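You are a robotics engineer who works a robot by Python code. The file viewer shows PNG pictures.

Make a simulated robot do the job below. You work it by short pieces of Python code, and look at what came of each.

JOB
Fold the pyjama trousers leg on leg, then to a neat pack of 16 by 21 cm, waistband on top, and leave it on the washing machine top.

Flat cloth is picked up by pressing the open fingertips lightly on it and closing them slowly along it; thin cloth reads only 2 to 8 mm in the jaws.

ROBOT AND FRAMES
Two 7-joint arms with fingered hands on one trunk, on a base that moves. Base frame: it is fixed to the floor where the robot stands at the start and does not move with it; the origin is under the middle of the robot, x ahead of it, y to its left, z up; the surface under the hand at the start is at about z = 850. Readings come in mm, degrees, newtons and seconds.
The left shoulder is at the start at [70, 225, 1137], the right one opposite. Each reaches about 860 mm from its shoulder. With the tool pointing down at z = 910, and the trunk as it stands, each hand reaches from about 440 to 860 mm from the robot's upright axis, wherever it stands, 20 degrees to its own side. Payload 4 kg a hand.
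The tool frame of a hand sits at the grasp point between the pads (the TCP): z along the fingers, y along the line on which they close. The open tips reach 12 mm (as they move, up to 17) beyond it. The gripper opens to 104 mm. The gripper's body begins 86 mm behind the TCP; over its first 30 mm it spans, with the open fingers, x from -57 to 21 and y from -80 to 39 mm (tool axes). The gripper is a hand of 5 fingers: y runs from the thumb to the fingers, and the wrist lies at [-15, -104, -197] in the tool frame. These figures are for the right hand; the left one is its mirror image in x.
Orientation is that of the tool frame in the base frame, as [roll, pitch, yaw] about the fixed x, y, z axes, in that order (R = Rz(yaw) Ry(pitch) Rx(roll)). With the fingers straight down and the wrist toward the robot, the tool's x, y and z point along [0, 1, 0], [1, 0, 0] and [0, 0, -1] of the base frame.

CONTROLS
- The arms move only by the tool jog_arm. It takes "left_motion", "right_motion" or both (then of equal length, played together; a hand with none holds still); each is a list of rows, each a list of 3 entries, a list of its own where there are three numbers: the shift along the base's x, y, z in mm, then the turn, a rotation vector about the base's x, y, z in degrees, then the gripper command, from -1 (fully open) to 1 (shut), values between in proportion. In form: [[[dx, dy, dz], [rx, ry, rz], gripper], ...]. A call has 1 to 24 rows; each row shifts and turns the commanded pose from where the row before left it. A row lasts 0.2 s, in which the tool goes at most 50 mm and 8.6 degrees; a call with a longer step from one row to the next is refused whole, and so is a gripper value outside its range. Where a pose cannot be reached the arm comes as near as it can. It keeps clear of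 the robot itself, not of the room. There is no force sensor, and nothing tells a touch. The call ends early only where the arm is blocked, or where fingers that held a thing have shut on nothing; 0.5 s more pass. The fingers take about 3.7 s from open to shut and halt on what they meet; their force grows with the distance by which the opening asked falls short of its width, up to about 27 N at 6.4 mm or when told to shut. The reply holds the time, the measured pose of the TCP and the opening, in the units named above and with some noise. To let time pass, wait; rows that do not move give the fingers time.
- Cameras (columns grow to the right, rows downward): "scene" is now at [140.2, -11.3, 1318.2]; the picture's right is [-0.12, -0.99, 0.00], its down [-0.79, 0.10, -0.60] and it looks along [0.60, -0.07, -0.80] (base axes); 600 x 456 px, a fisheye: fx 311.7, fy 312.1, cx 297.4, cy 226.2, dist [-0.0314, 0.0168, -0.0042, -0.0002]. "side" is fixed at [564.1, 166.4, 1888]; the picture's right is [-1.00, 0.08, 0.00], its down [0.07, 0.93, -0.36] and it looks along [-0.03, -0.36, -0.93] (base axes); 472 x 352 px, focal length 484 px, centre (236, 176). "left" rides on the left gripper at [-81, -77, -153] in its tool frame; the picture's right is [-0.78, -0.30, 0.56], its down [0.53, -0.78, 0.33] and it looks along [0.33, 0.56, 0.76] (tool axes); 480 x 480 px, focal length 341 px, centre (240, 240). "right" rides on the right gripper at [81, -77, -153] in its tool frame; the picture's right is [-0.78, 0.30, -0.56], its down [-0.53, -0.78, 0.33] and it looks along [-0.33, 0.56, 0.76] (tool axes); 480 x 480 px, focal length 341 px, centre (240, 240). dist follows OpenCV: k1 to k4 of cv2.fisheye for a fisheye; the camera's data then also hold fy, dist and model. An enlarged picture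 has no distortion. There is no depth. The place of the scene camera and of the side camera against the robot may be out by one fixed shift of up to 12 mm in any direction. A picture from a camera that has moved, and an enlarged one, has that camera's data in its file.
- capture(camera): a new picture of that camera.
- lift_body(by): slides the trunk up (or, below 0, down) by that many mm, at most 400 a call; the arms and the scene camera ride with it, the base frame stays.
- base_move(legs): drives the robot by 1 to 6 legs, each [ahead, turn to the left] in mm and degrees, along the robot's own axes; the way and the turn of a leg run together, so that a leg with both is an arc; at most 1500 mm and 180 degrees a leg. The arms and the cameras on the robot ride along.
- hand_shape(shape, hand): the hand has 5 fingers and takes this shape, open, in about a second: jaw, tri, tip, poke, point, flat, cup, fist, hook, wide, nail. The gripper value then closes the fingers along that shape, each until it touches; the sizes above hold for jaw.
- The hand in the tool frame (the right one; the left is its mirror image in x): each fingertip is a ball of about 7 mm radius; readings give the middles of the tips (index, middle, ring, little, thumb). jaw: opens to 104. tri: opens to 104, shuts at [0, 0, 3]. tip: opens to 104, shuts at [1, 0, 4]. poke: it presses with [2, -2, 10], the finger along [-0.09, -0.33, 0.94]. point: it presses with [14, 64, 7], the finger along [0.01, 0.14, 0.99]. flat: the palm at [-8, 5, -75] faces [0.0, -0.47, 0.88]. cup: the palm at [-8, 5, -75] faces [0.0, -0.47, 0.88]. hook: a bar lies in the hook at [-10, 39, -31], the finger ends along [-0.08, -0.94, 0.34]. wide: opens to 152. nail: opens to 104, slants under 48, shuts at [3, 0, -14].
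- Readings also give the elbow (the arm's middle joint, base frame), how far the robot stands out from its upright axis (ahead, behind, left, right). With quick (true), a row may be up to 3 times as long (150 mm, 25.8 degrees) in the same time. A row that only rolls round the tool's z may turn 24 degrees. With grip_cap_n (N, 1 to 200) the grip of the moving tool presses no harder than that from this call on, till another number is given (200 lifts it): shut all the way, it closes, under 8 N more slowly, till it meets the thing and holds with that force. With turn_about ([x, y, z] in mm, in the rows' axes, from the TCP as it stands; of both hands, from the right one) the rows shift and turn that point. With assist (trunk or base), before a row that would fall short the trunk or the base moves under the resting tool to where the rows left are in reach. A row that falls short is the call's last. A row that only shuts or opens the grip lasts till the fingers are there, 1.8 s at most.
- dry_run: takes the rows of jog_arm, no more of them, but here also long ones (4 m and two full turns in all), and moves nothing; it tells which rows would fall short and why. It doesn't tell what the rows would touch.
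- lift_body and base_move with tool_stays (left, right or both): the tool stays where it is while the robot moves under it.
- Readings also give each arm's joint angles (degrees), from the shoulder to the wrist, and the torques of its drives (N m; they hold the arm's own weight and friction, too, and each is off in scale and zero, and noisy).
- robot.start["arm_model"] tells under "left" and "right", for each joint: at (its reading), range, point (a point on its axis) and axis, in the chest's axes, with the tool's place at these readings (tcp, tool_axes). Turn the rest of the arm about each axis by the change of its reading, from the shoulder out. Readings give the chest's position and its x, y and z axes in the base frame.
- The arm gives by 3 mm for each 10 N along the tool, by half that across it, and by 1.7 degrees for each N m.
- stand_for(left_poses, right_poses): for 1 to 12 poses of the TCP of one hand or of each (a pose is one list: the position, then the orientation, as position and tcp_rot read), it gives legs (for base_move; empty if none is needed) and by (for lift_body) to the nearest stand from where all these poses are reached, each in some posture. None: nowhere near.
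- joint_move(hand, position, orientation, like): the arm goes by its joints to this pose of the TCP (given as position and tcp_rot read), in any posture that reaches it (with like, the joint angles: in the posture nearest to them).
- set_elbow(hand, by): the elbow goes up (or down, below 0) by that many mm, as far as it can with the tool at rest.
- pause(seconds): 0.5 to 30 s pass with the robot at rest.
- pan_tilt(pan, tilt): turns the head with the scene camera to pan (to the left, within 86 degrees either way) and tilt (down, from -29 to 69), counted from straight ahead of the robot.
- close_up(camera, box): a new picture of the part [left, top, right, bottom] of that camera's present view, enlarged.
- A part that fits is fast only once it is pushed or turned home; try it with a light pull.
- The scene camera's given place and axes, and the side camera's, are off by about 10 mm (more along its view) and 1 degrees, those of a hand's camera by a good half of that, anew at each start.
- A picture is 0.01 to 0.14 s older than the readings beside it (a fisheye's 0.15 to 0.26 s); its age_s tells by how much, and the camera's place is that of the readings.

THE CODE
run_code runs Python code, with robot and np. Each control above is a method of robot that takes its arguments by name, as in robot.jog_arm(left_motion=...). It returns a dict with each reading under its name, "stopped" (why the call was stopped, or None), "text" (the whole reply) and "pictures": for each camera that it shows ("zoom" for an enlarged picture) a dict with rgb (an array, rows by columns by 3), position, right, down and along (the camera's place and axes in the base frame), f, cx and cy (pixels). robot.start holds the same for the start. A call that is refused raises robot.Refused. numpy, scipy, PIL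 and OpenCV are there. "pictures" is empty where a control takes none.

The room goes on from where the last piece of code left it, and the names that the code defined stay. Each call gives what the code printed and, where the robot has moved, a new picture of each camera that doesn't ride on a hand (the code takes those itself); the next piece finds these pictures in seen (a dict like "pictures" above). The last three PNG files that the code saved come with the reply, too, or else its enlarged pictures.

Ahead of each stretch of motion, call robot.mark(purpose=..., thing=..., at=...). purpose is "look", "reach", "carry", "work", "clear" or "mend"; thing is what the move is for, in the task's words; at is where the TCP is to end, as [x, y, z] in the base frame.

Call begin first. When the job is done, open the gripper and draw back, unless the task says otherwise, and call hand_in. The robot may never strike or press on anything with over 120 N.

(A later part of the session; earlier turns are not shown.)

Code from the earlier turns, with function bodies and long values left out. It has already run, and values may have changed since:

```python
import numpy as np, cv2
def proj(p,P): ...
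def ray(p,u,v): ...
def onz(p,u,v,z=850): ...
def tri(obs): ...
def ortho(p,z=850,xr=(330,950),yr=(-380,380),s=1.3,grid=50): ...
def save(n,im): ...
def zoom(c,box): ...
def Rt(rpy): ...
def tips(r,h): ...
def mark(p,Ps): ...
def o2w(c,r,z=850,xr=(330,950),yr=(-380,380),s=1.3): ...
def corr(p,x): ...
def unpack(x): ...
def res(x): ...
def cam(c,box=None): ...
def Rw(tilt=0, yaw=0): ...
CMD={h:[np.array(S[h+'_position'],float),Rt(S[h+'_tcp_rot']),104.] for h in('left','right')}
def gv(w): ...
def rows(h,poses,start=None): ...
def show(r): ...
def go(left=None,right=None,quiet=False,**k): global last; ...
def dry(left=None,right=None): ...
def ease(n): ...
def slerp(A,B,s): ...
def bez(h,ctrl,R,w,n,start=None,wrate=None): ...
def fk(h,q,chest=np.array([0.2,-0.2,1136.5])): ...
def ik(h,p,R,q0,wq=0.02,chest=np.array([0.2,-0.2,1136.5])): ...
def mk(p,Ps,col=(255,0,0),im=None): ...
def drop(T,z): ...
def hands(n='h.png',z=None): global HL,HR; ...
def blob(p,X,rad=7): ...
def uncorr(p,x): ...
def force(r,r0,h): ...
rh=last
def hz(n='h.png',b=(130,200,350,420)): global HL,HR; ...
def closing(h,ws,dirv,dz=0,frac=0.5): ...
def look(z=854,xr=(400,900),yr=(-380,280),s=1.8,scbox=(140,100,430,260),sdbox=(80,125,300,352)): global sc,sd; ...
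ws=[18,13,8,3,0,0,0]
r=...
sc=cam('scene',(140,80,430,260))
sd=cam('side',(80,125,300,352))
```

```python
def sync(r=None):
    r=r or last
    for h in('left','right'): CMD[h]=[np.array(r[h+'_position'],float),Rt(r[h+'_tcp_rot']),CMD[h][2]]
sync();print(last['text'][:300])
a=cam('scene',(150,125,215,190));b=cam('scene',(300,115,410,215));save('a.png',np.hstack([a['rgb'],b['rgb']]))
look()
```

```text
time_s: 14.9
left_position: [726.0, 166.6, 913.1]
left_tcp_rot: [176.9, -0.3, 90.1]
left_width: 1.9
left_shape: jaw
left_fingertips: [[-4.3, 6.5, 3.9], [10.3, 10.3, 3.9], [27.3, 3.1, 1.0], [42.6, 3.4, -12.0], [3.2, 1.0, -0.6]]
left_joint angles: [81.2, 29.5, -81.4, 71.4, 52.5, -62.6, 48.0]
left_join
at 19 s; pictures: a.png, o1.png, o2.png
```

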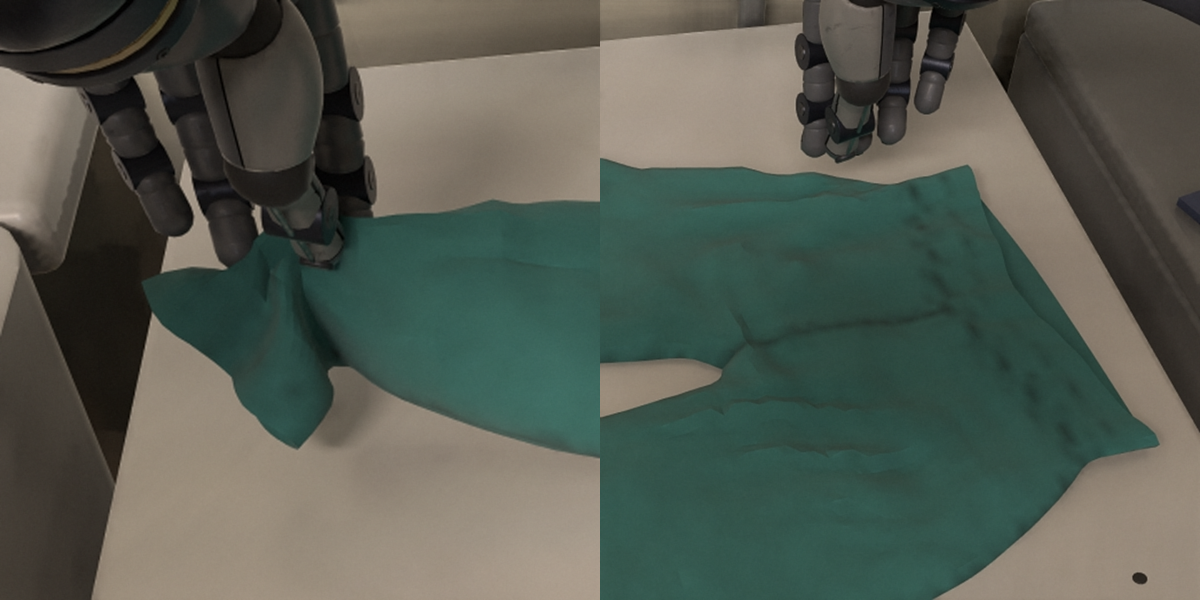

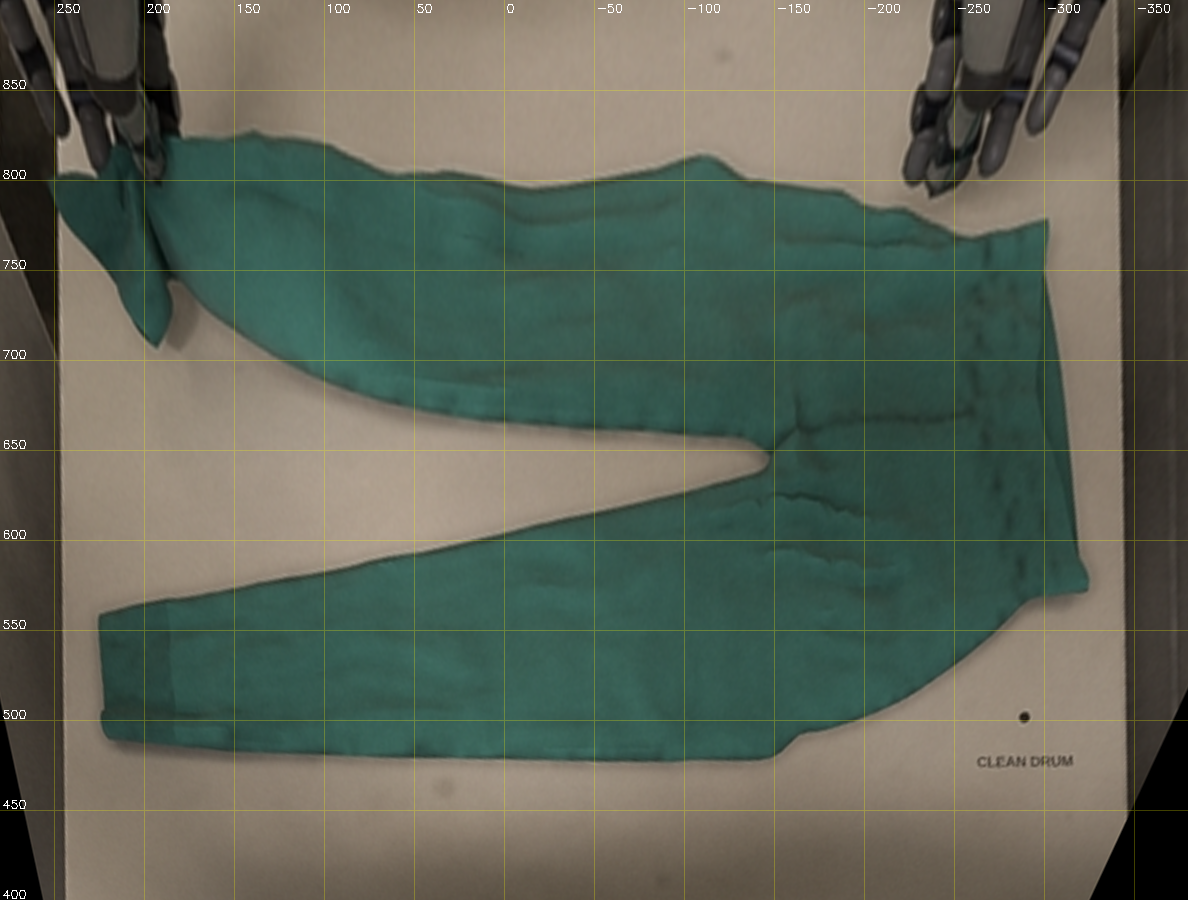

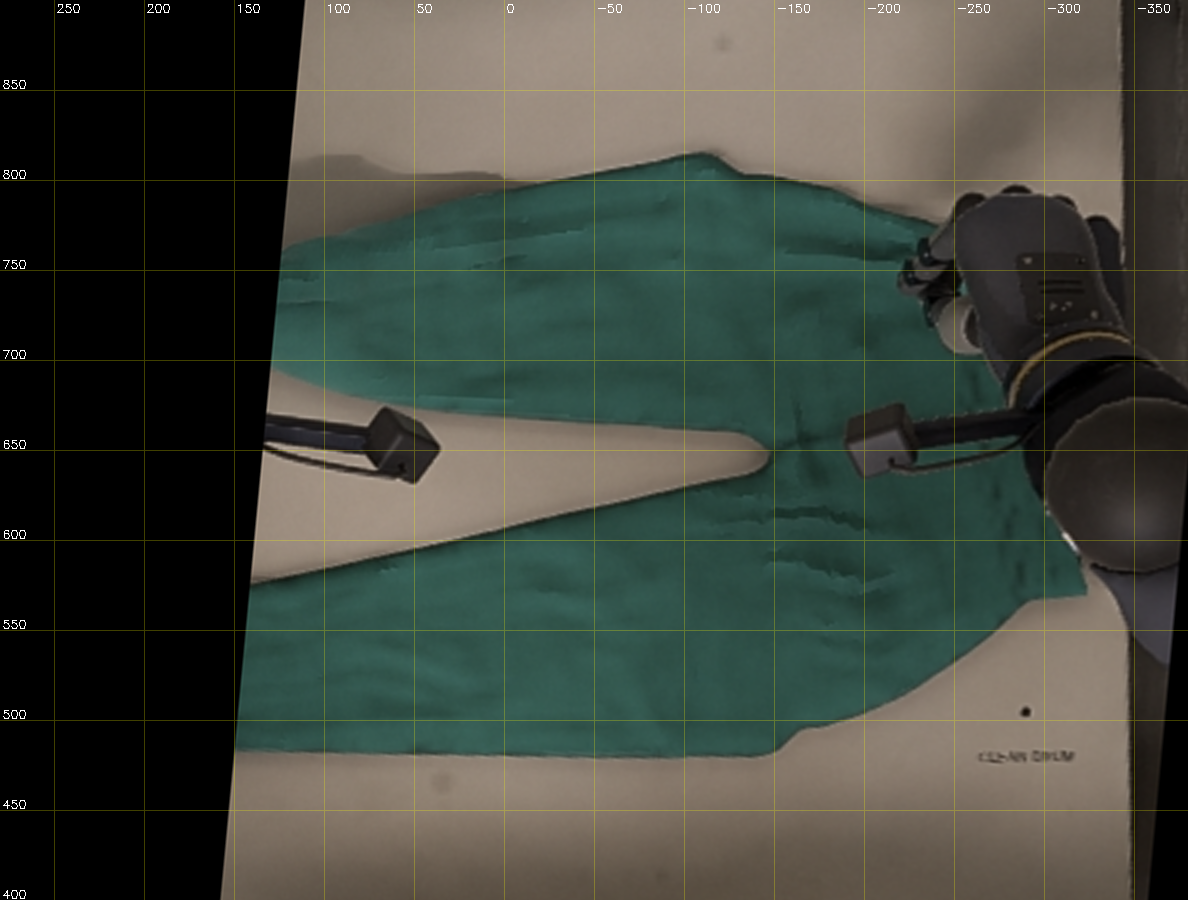

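```python
robot.mark(purpose='mend',thing='pyjama trousers: grip far hip edge anew',at=[750,-190,861])
r=go(right=bez('right',[(745,-195,912),(751,-190,900),(751,-190,870)],Rw(1),54,11))
rh=last
hands(z=853)
```

```text
t 21.9 stopped None
left [725.6, 166.5, 913.4] [176.9, -0.2, 90.1] w 1.9 cmd [726.  166.6 913.1] 
  tips [[-4.3, 6.5, 3.9], [11.2, 10.9, 5.0], [27.3, 3.1, 1.0], [42.6, 3.4, -12.0], [3.4, 1.9, -0.9]] 
  tq [20.54, 2.26, 7.58, 1.33, -0.72, 0.27, 0.14] q [81.2, 29.4, -81.3, 71.3, 52.6, -62.6, 47.9]
right [750.5, -190.0, 870.7] [178.7, 0.1, 89.9] w 53.6 cmd [ 751. -190.  870.] 
  tips [[7.7, 33.6, 3.7], [-10.4, 34.3, 4.5], [-28.3, 35.3, -0.4], [-42.2, 37.1, -11.6], [-0.2, -35.6, 3.0]] 
  tq [19.77, 0.31, 7.55, 1.75, -0.26, 0.65, 0.0] q [78.2, 26.2, -81.2, 59.1, 55.5, -56.2, 40.0]
at 22 s; pictures: scene, side, h.png
```

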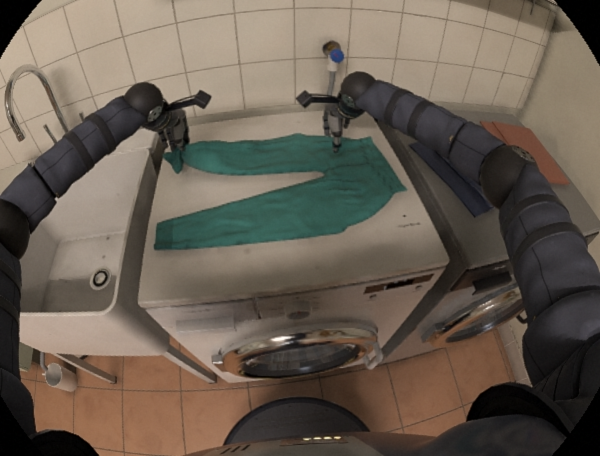

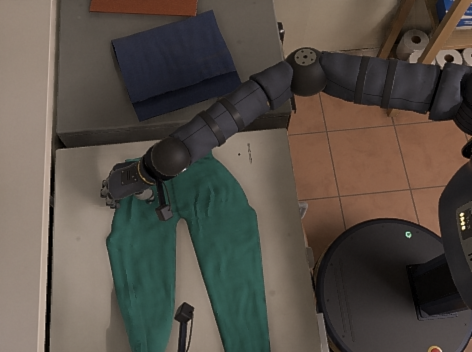

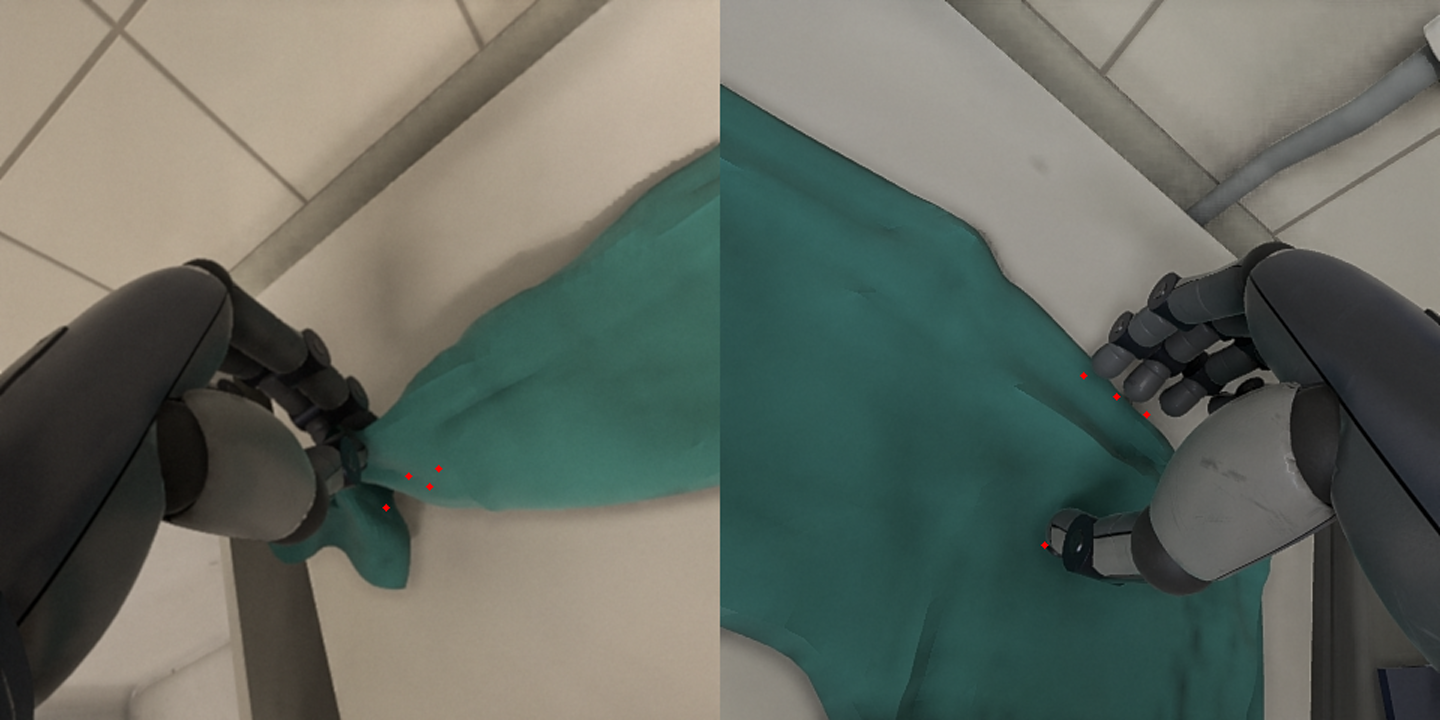

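```python
R_=Rw(1)
ps=[((750,-190,865),R_,54),((749,-190,861),R_,54),((749,-190,861),R_,54)]
n=14
for i in range(1,n+1):
    s=i/n; ps.append(((749-14*s,-190,861-0.8*s),R_,max(0,54-4.2*i)))
ps+=[(ps[-1][0],R_,0)]*2
r=go(right=ps,grip_cap_n=7)
print(force(r,rh,'right'));hz()
```

```text
t 29.1 stopped None
left [725.2, 166.7, 913.7] [176.9, -0.2, 90.1] w 1.9 cmd [726.  166.6 913.1] 
  tips [[-4.3, 6.5, 3.9], [10.7, 10.1, 4.3], [27.3, 3.1, 1.0], [42.6, 3.4, -12.0], [3.4, 1.9, -0.9]] 
  tq [20.93, 2.22, 7.36, 1.41, -0.75, 0.27, 0.12] q [81.2, 29.4, -81.3, 71.3, 52.6, -62.6, 47.9]
right [734.5, -189.6, 862.2] [178.7, -0.2, 89.9] w 15.2 cmd [ 735.  -190.   860.2] 
  tips [[6.3, 12.6, 2.9], [-11.4, 13.1, 3.7], [-27.2, 9.9, 0.6], [-43.5, 11.8, -12.5], [1.7, -6.3, -1.2]] 
  tq [16.51, 0.5, 5.76, 1.6, -0.07, -0.05, 0.02] q [76.8, 28.8, -81.3, 64.5, 53.5, -56.9, 43.4]
[1.7 0.3 4.2]
at 29 s; pictures: scene, side, h.png
```

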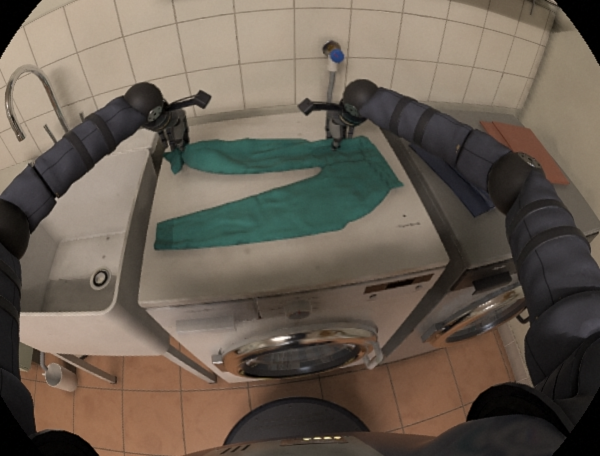

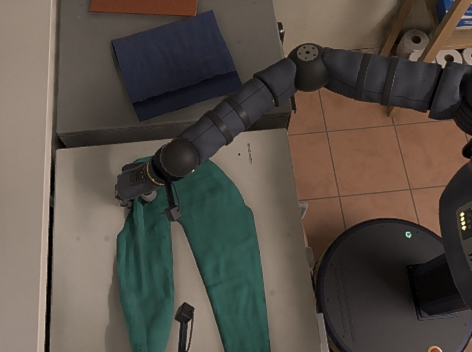

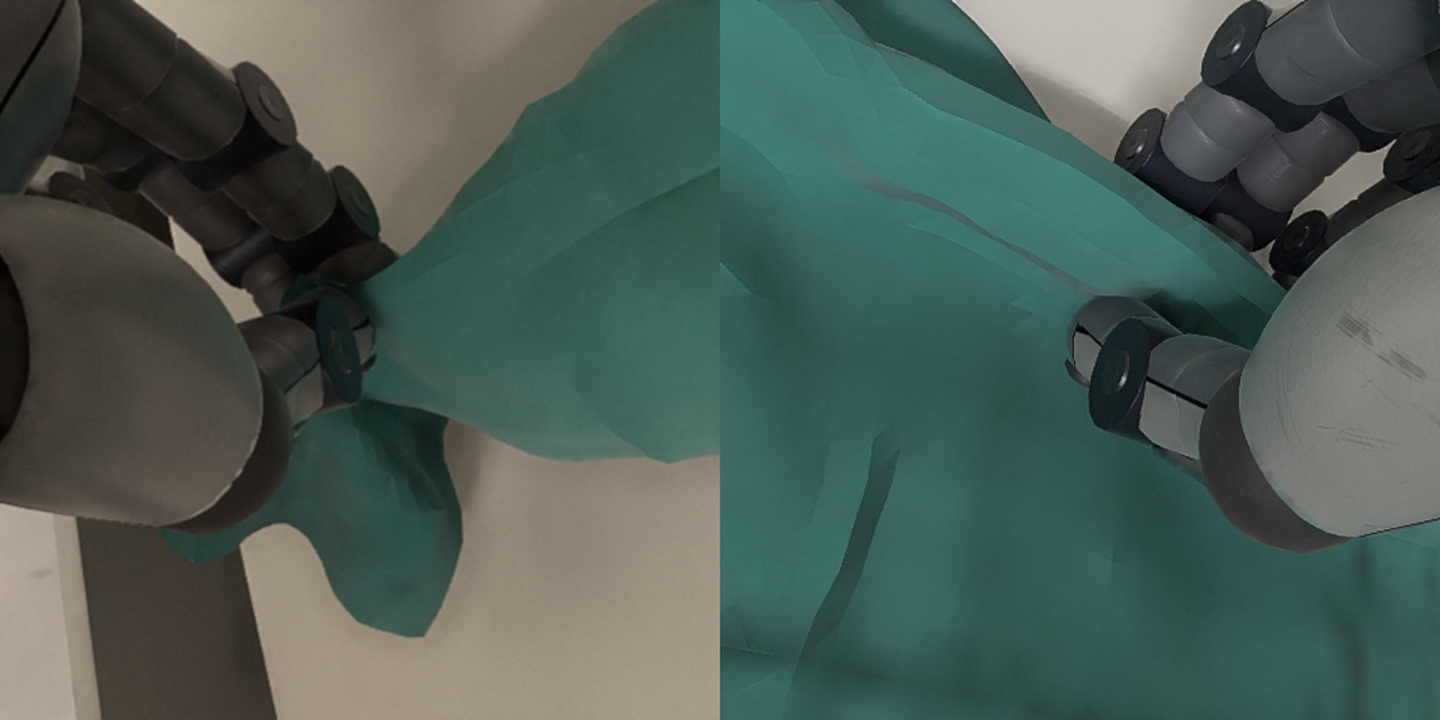

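```python
robot.mark(purpose='work',thing='pyjama trousers: fold far leg onto near leg',at=[560,-215,880])
p0=CMD['right'][0]
ps=[(p0,R_,0),(p0+[0,0,0.5],R_,0)]
ps+=bez('right',[(734,-194,885),(724,-206,908)],Rw(3),0,7,start=ps[-1])
r=go(right=ps,grip_cap_n=14)
hz();look()
```

```text
t 31.4 stopped None
left [725.6, 166.4, 913.5] [176.9, -0.2, 90.1] w 1.9 cmd [726.  166.6 913.1] 
  tips [[-4.3, 6.5, 3.9], [10.7, 10.1, 4.3], [27.3, 3.1, 1.0], [42.6, 3.4, -12.0], [3.4, 1.9, -0.9]] 
  tq [20.63, 2.35, 6.93, 1.1, -0.76, 0.25, 0.14] q [81.2, 29.4, -81.3, 71.3, 52.6, -62.6, 47.9]
right [723.6, -206.1, 907.9] [176.8, 0.2, 89.9] w 8.1 cmd [ 724. -206.  908.] 
  tips [[6.3, 10.6, 4.3], [-11.6, 10.7, 3.4], [-27.8, 6.0, -0.3], [-42.8, 8.0, -11.8], [1.3, -5.0, 0.9]] 
  tq [20.02, -0.14, 8.57, 1.4, -0.35, 0.49, 0.06] q [80.2, 34.2, -80.9, 72.5, 54.0, -60.3, 44.8]
at 32 s; pictures: scene, side, h.png, o1.png, o2.png
```

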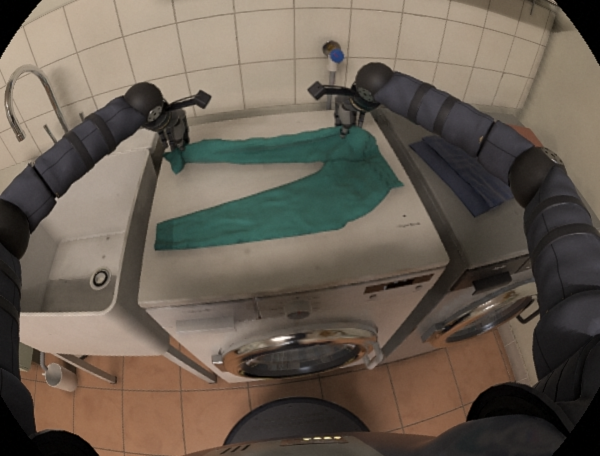

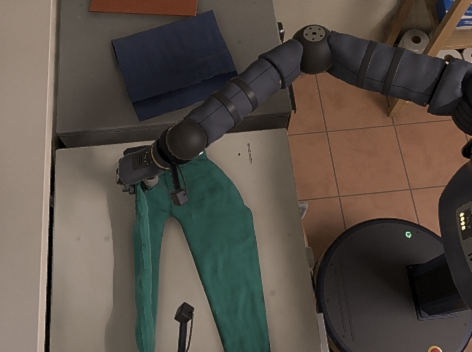

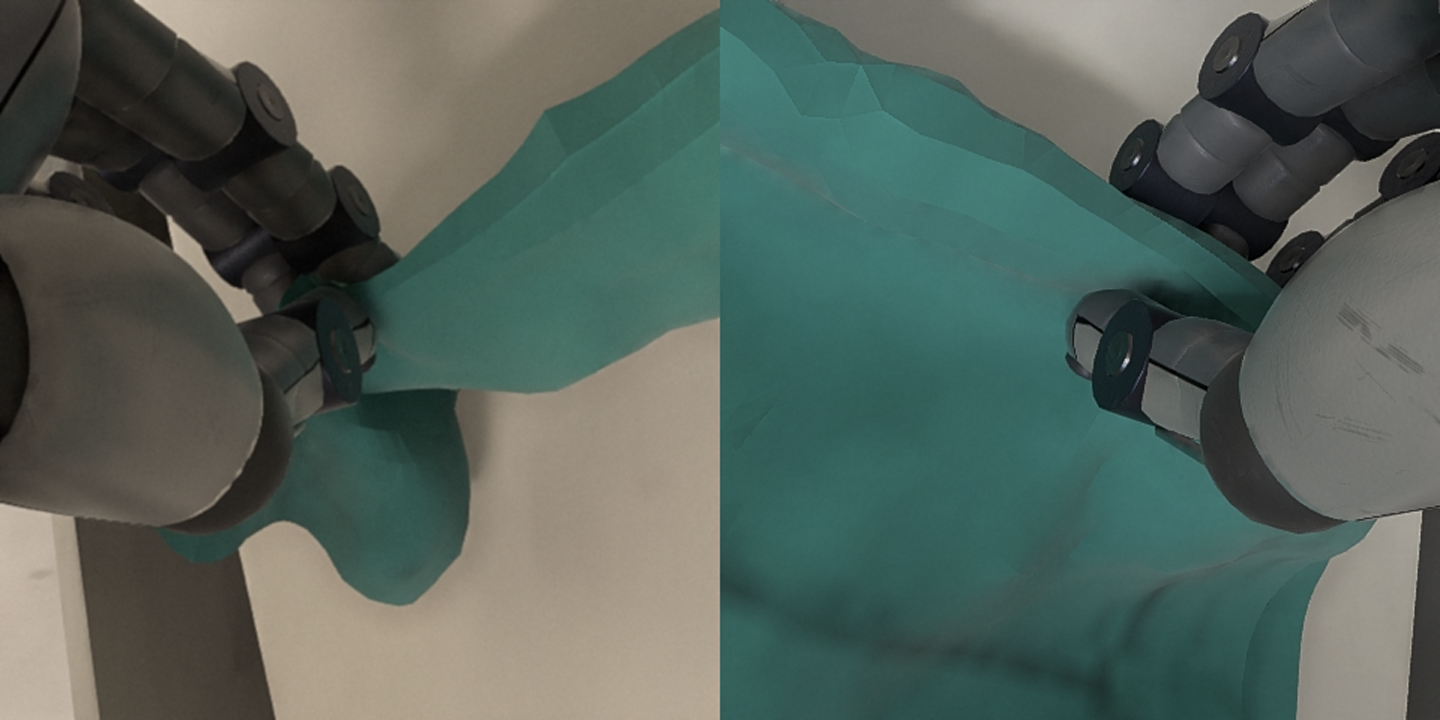

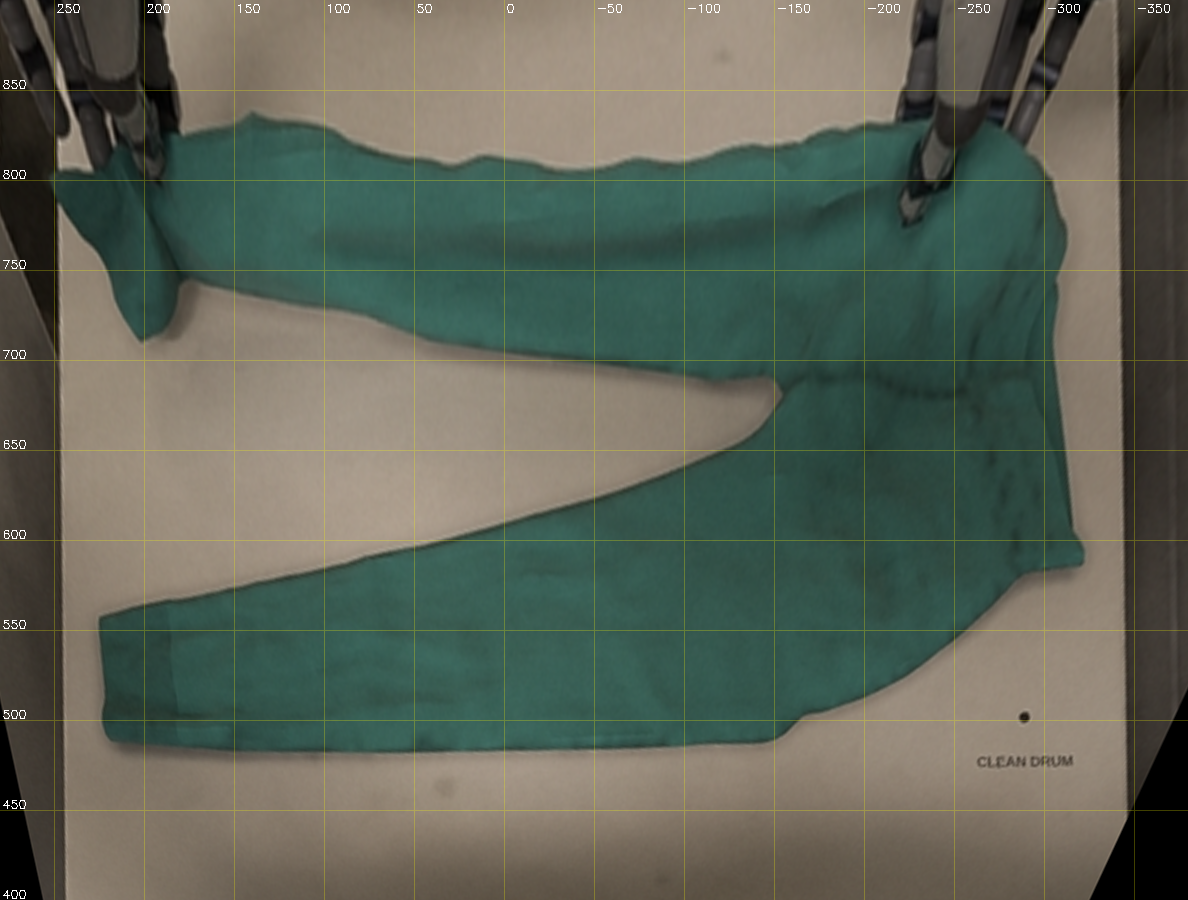

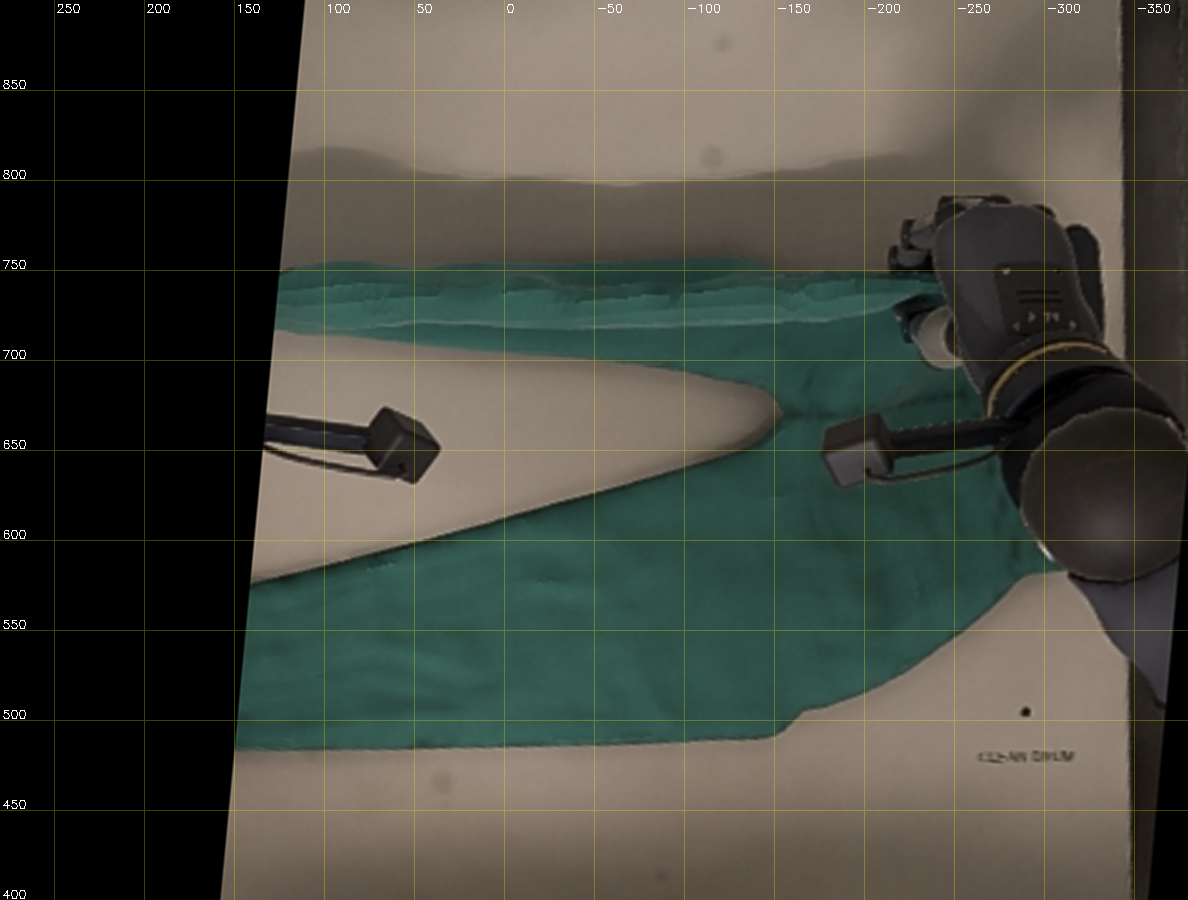

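```python
robot.mark(purpose='work',thing='pyjama trousers: fold far leg onto near leg',at=[618,-211,885])
Lp=bez('left',[(680,168,935),(580,165,930),(545,161,890)],Rw(25,10),0,14)
Rp=bez('right',[(700,-207,930),(640,-210,928),(620,-211,892)],Rw(25,10),0,14)
dry(left=Lp,right=Rp)
r=go(left=Lp,right=Rp)
hands();look(z=860)
```

```text
every row is in reach
left fingertips at the last pose, as now bent (base frame): [[553.0, 158.0, 890.0], [553.0, 174.0, 891.0], [543.0, 188.0, 891.0], [535.0, 203.0, 903.0], [545.0, 165.0, 892.0]]
right fingertips at the last pose, as now bent (base frame): [[629.0, -203.0, 893.0], [632.0, -220.0, 894.0], [629.0, -237.0, 895.0], [629.0, -253.0, 906.0], [615.0, -211.0, 889.0]]
t 35.4 stopped None
left [544.4, 161.1, 890.7] [155.3, 0.1, 100.0] w 1.9 cmd [545. 161. 890.] 
  tips [[-4.3, 6.5, 3.9], [10.7, 10.1, 4.3], [27.3, 3.1, 1.0], [42.6, 3.4, -12.0], [3.8, 1.4, -1.6]] 
  tq [14.18, 3.96, 6.85, 2.07, -1.14, -0.4, 0.06] q [68.3, 45.7, -89.5, 125.6, 7.2, -88.7, 93.3]
right [619.8, -210.8, 892.3] [154.9, 0.1, 99.9] w 4.3 cmd [ 620. -211.  892.] 
  tips [[6.0, 11.0, 3.7], [-10.8, 10.2, 3.3], [-28.1, 3.3, 0.4], [-42.8, 6.6, -12.3], [1.3, -5.0, 0.9]] 
  tq [12.85, 2.65, 8.87, 2.18, -0.72, 0.24, 0.12] q [64.6, 57.3, -79.5, 111.2, 16.8, -47.1, 69.7]
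at 36 s; pictures: scene, side, h.png, o1.png, o2.png
```

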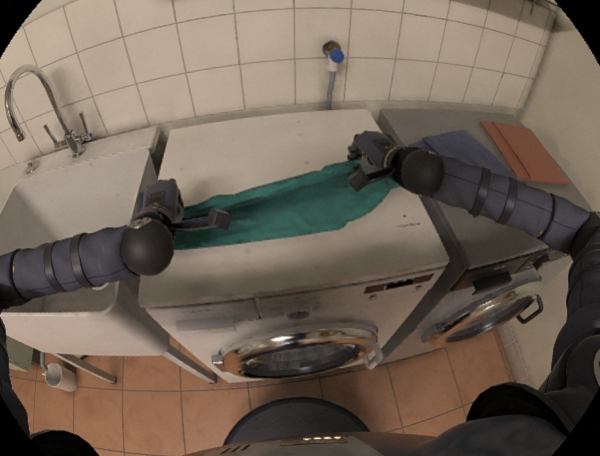

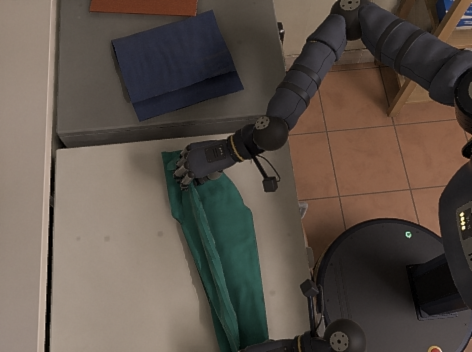

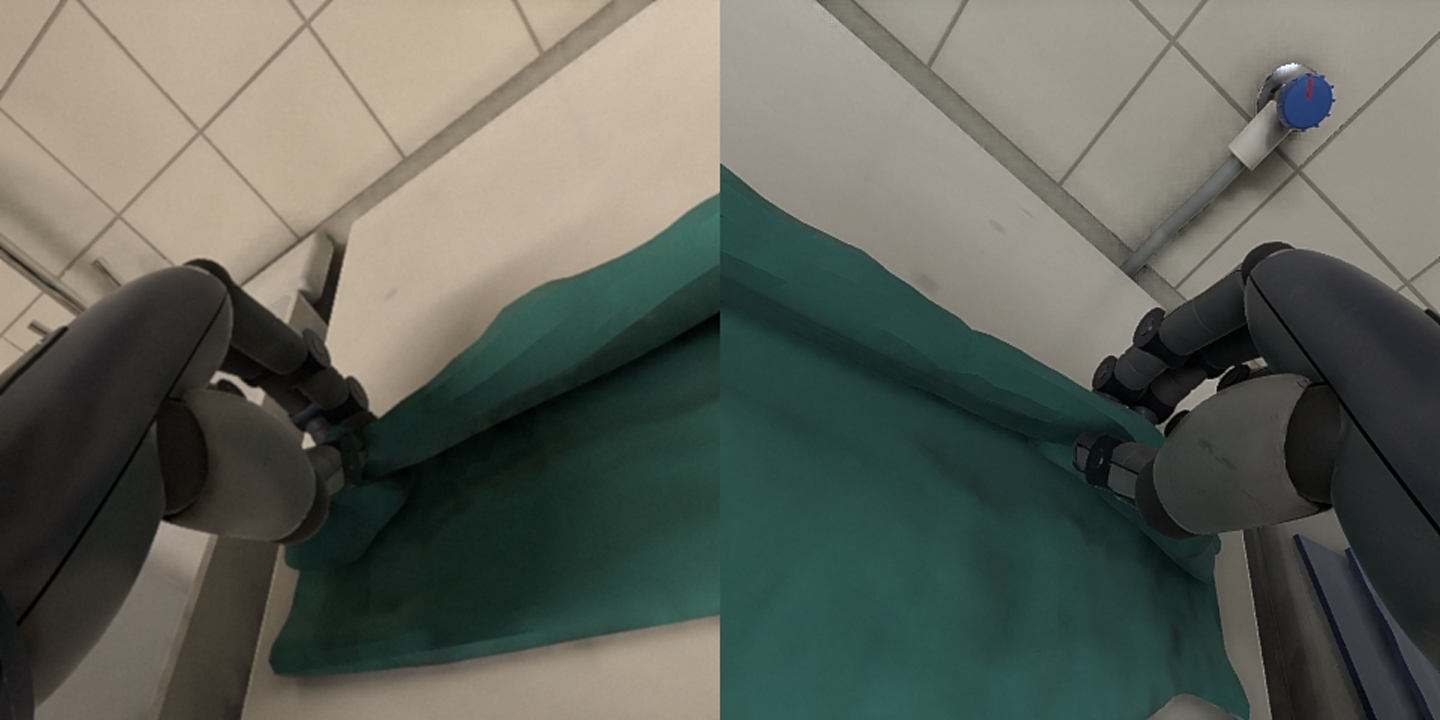

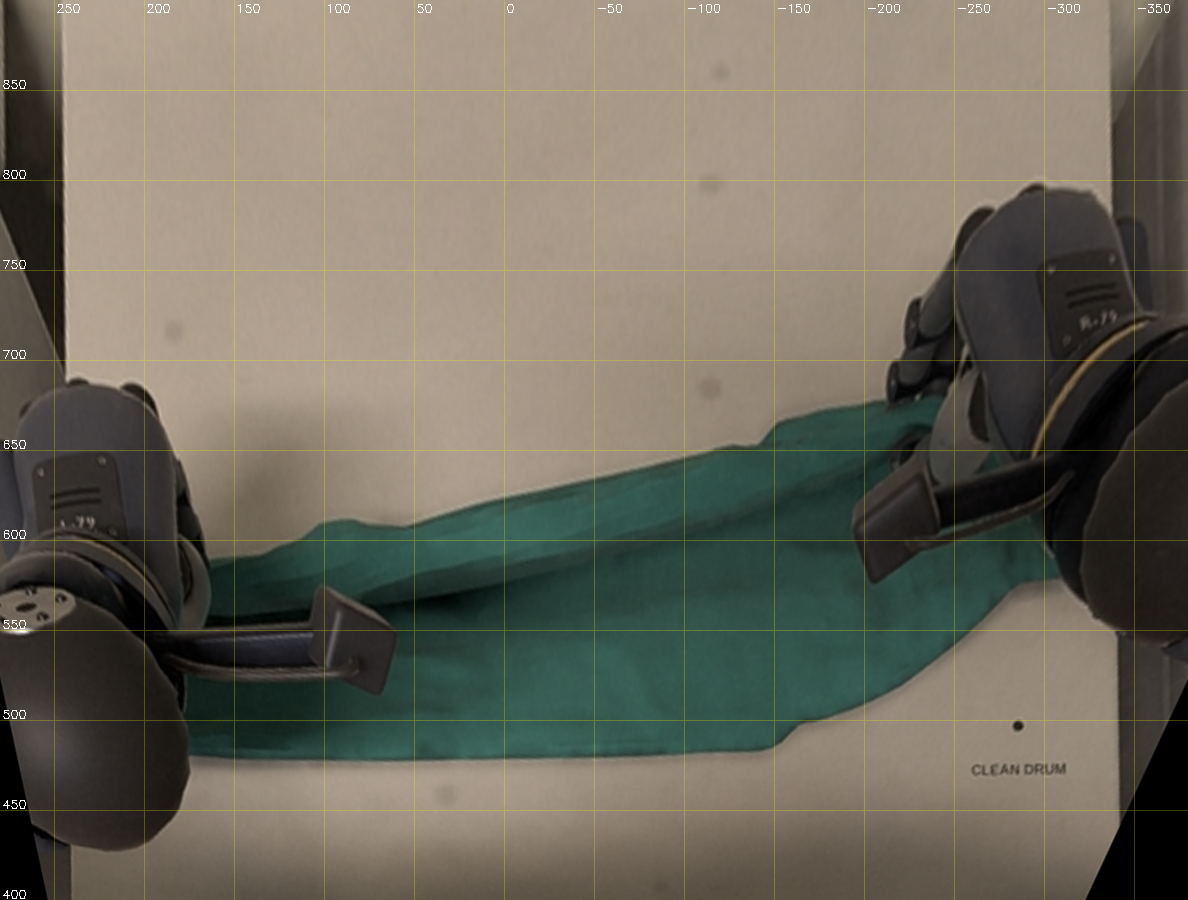

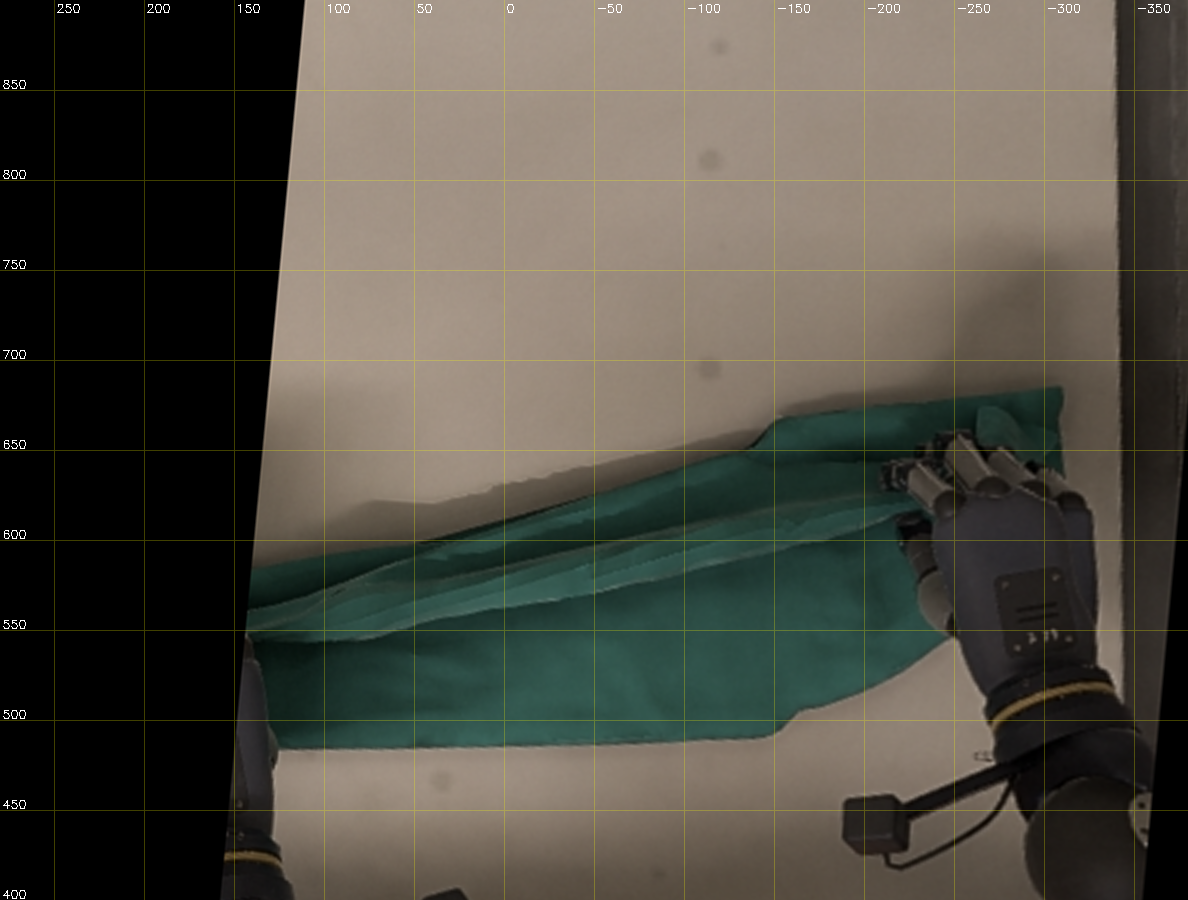

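```python
a=cam('side',(150,140,280,270));b=cam('side',(170,240,300,352))
save('a.png',cv2.resize(np.hstack([a['rgb'],b['rgb']]),None,fx=1.6,fy=1.6))
hz(b=(150,220,420,480))
a=cam('scene',(170,160,290,260));b=cam('scene',(280,145,400,245));save('b.png',np.hstack([a['rgb'],b['rgb']]))
```

```text
at 36 s; pictures: a.png, h.png, b.png
```

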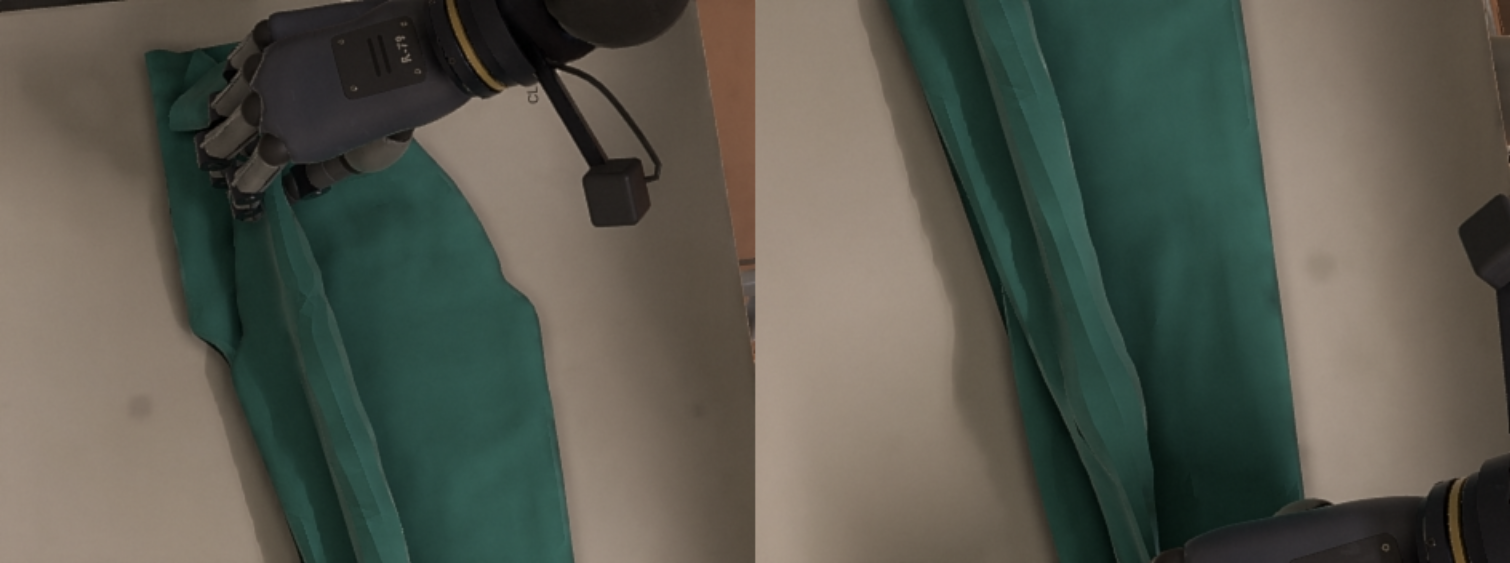

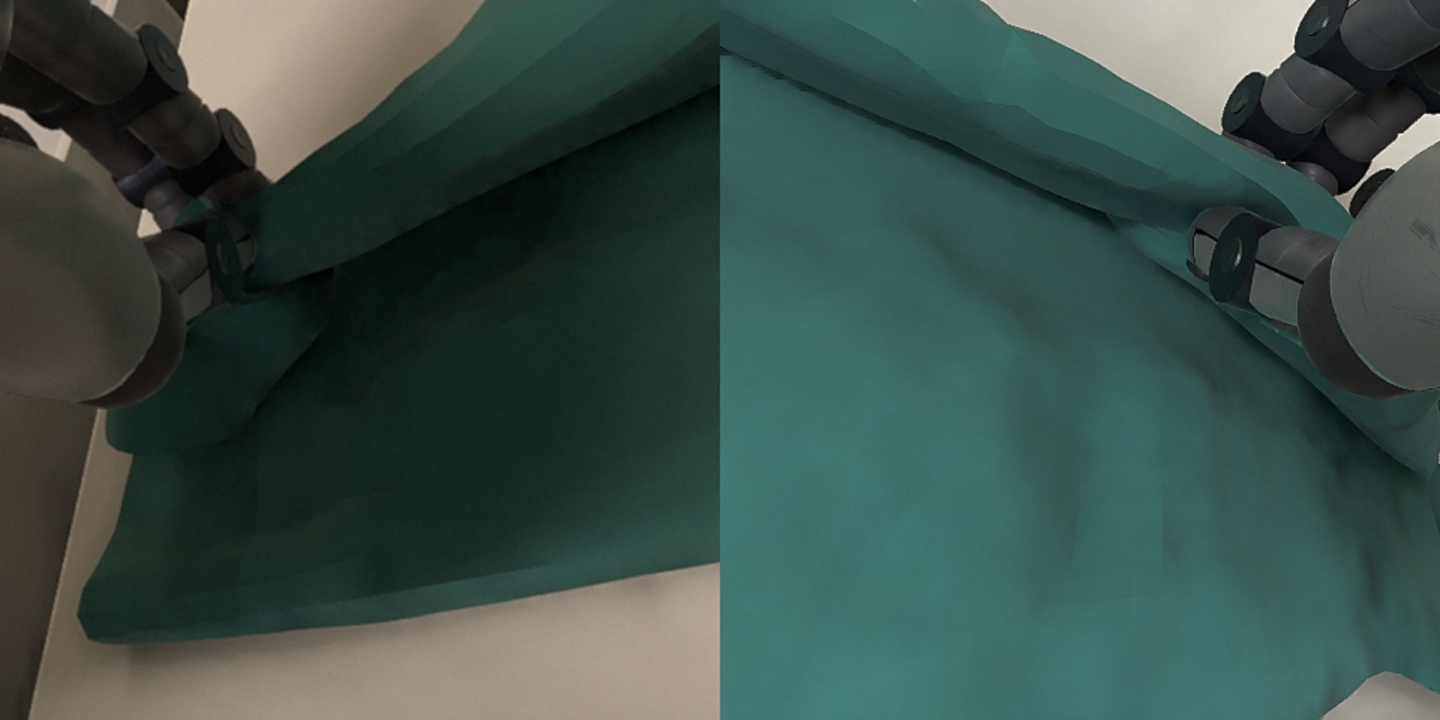

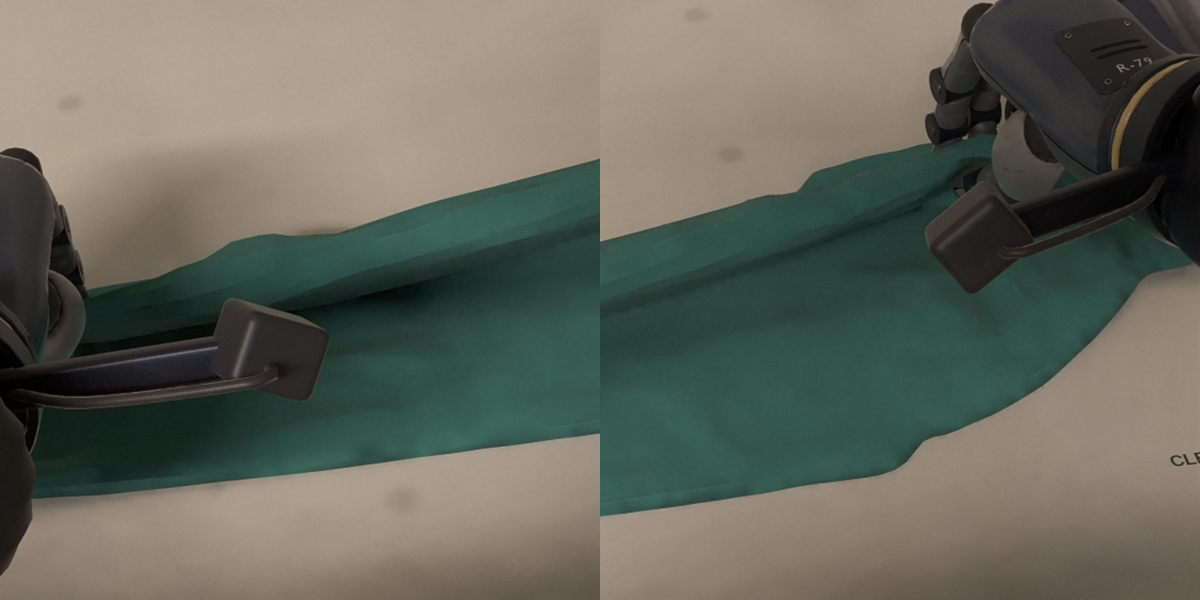

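```python
robot.mark(purpose='work',thing='pyjama trousers: lay the leg down and stroke it open',at=[520,-222,885])
u=np.array([np.cos(np.radians(10)),np.sin(np.radians(10)),0])
p0=CMD['right'][0]
Rp=[]
ws=[6,12,18,24,30,35,38]
for i,w in enumerate(ws):
    s=(i+1)/len(ws); Rp.append((p0-u*(w*0.5)+np.array([0,0,-6*s]),Rw(25-21*s,10),w))
p1=Rp[-1][0]
Rp+=bez('right',[p1-u*30+[0,0,-4],p1-u*70+[0,0,-6],p1-u*95+[0,0,4]],Rw(0,10),38,12,start=Rp[-1])
Lp=bez('left',[(535,161,884),(522,161,881)],Rw(25,10),0,len(Rp))
dry(left=Lp,right=Rp)
r=go(left=Lp,right=Rp)
hands();look(z=860)
```

```text
every row is in reach
left fingertips at the last pose, as now bent (base frame): [[530.0, 158.0, 881.0], [530.0, 174.0, 882.0], [520.0, 188.0, 882.0], [512.0, 203.0, 894.0], [521.0, 165.0, 883.0]]
right fingertips at the last pose, as now bent (base frame): [[516.0, -223.0, 886.0], [518.0, -240.0, 886.0], [515.0, -257.0, 890.0], [520.0, -272.0, 903.0], [501.0, -230.0, 889.0]]
t 39.6 stopped None
left [521.3, 160.7, 881.3] [154.9, 0.3, 100.0] w 1.9 cmd [522. 161. 881.] 
  tips [[-4.3, 6.5, 3.9], [10.7, 10.1, 4.3], [27.3, 3.1, 1.0], [42.6, 3.4, -12.0], [3.8, 1.4, -1.6]] 
  tq [13.62, 4.25, 6.09, 2.65, -1.18, -0.38, 0.13] q [65.8, 46.5, -90.7, 129.2, 3.6, -91.4, 94.9]
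right [506.7, -231.3, 889.9] [179.9, 0.0, 100.0] w 36.6 cmd [ 507.7 -230.8  890. ] 
  tips [[6.1, 25.6, 5.0], [-10.5, 25.5, 4.3], [-28.5, 26.0, -0.2], [-42.7, 28.0, -11.7], [-1.0, -27.1, 2.4]] 
  tq [11.02, 1.83, 8.14, 1.93, -0.37, 0.51, 0.01] q [75.3, 64.8, -83.6, 122.6, 51.2, -63.9, 55.4]
at 40 s; pictures: scene, side, h.png, o1.png, o2.png
```

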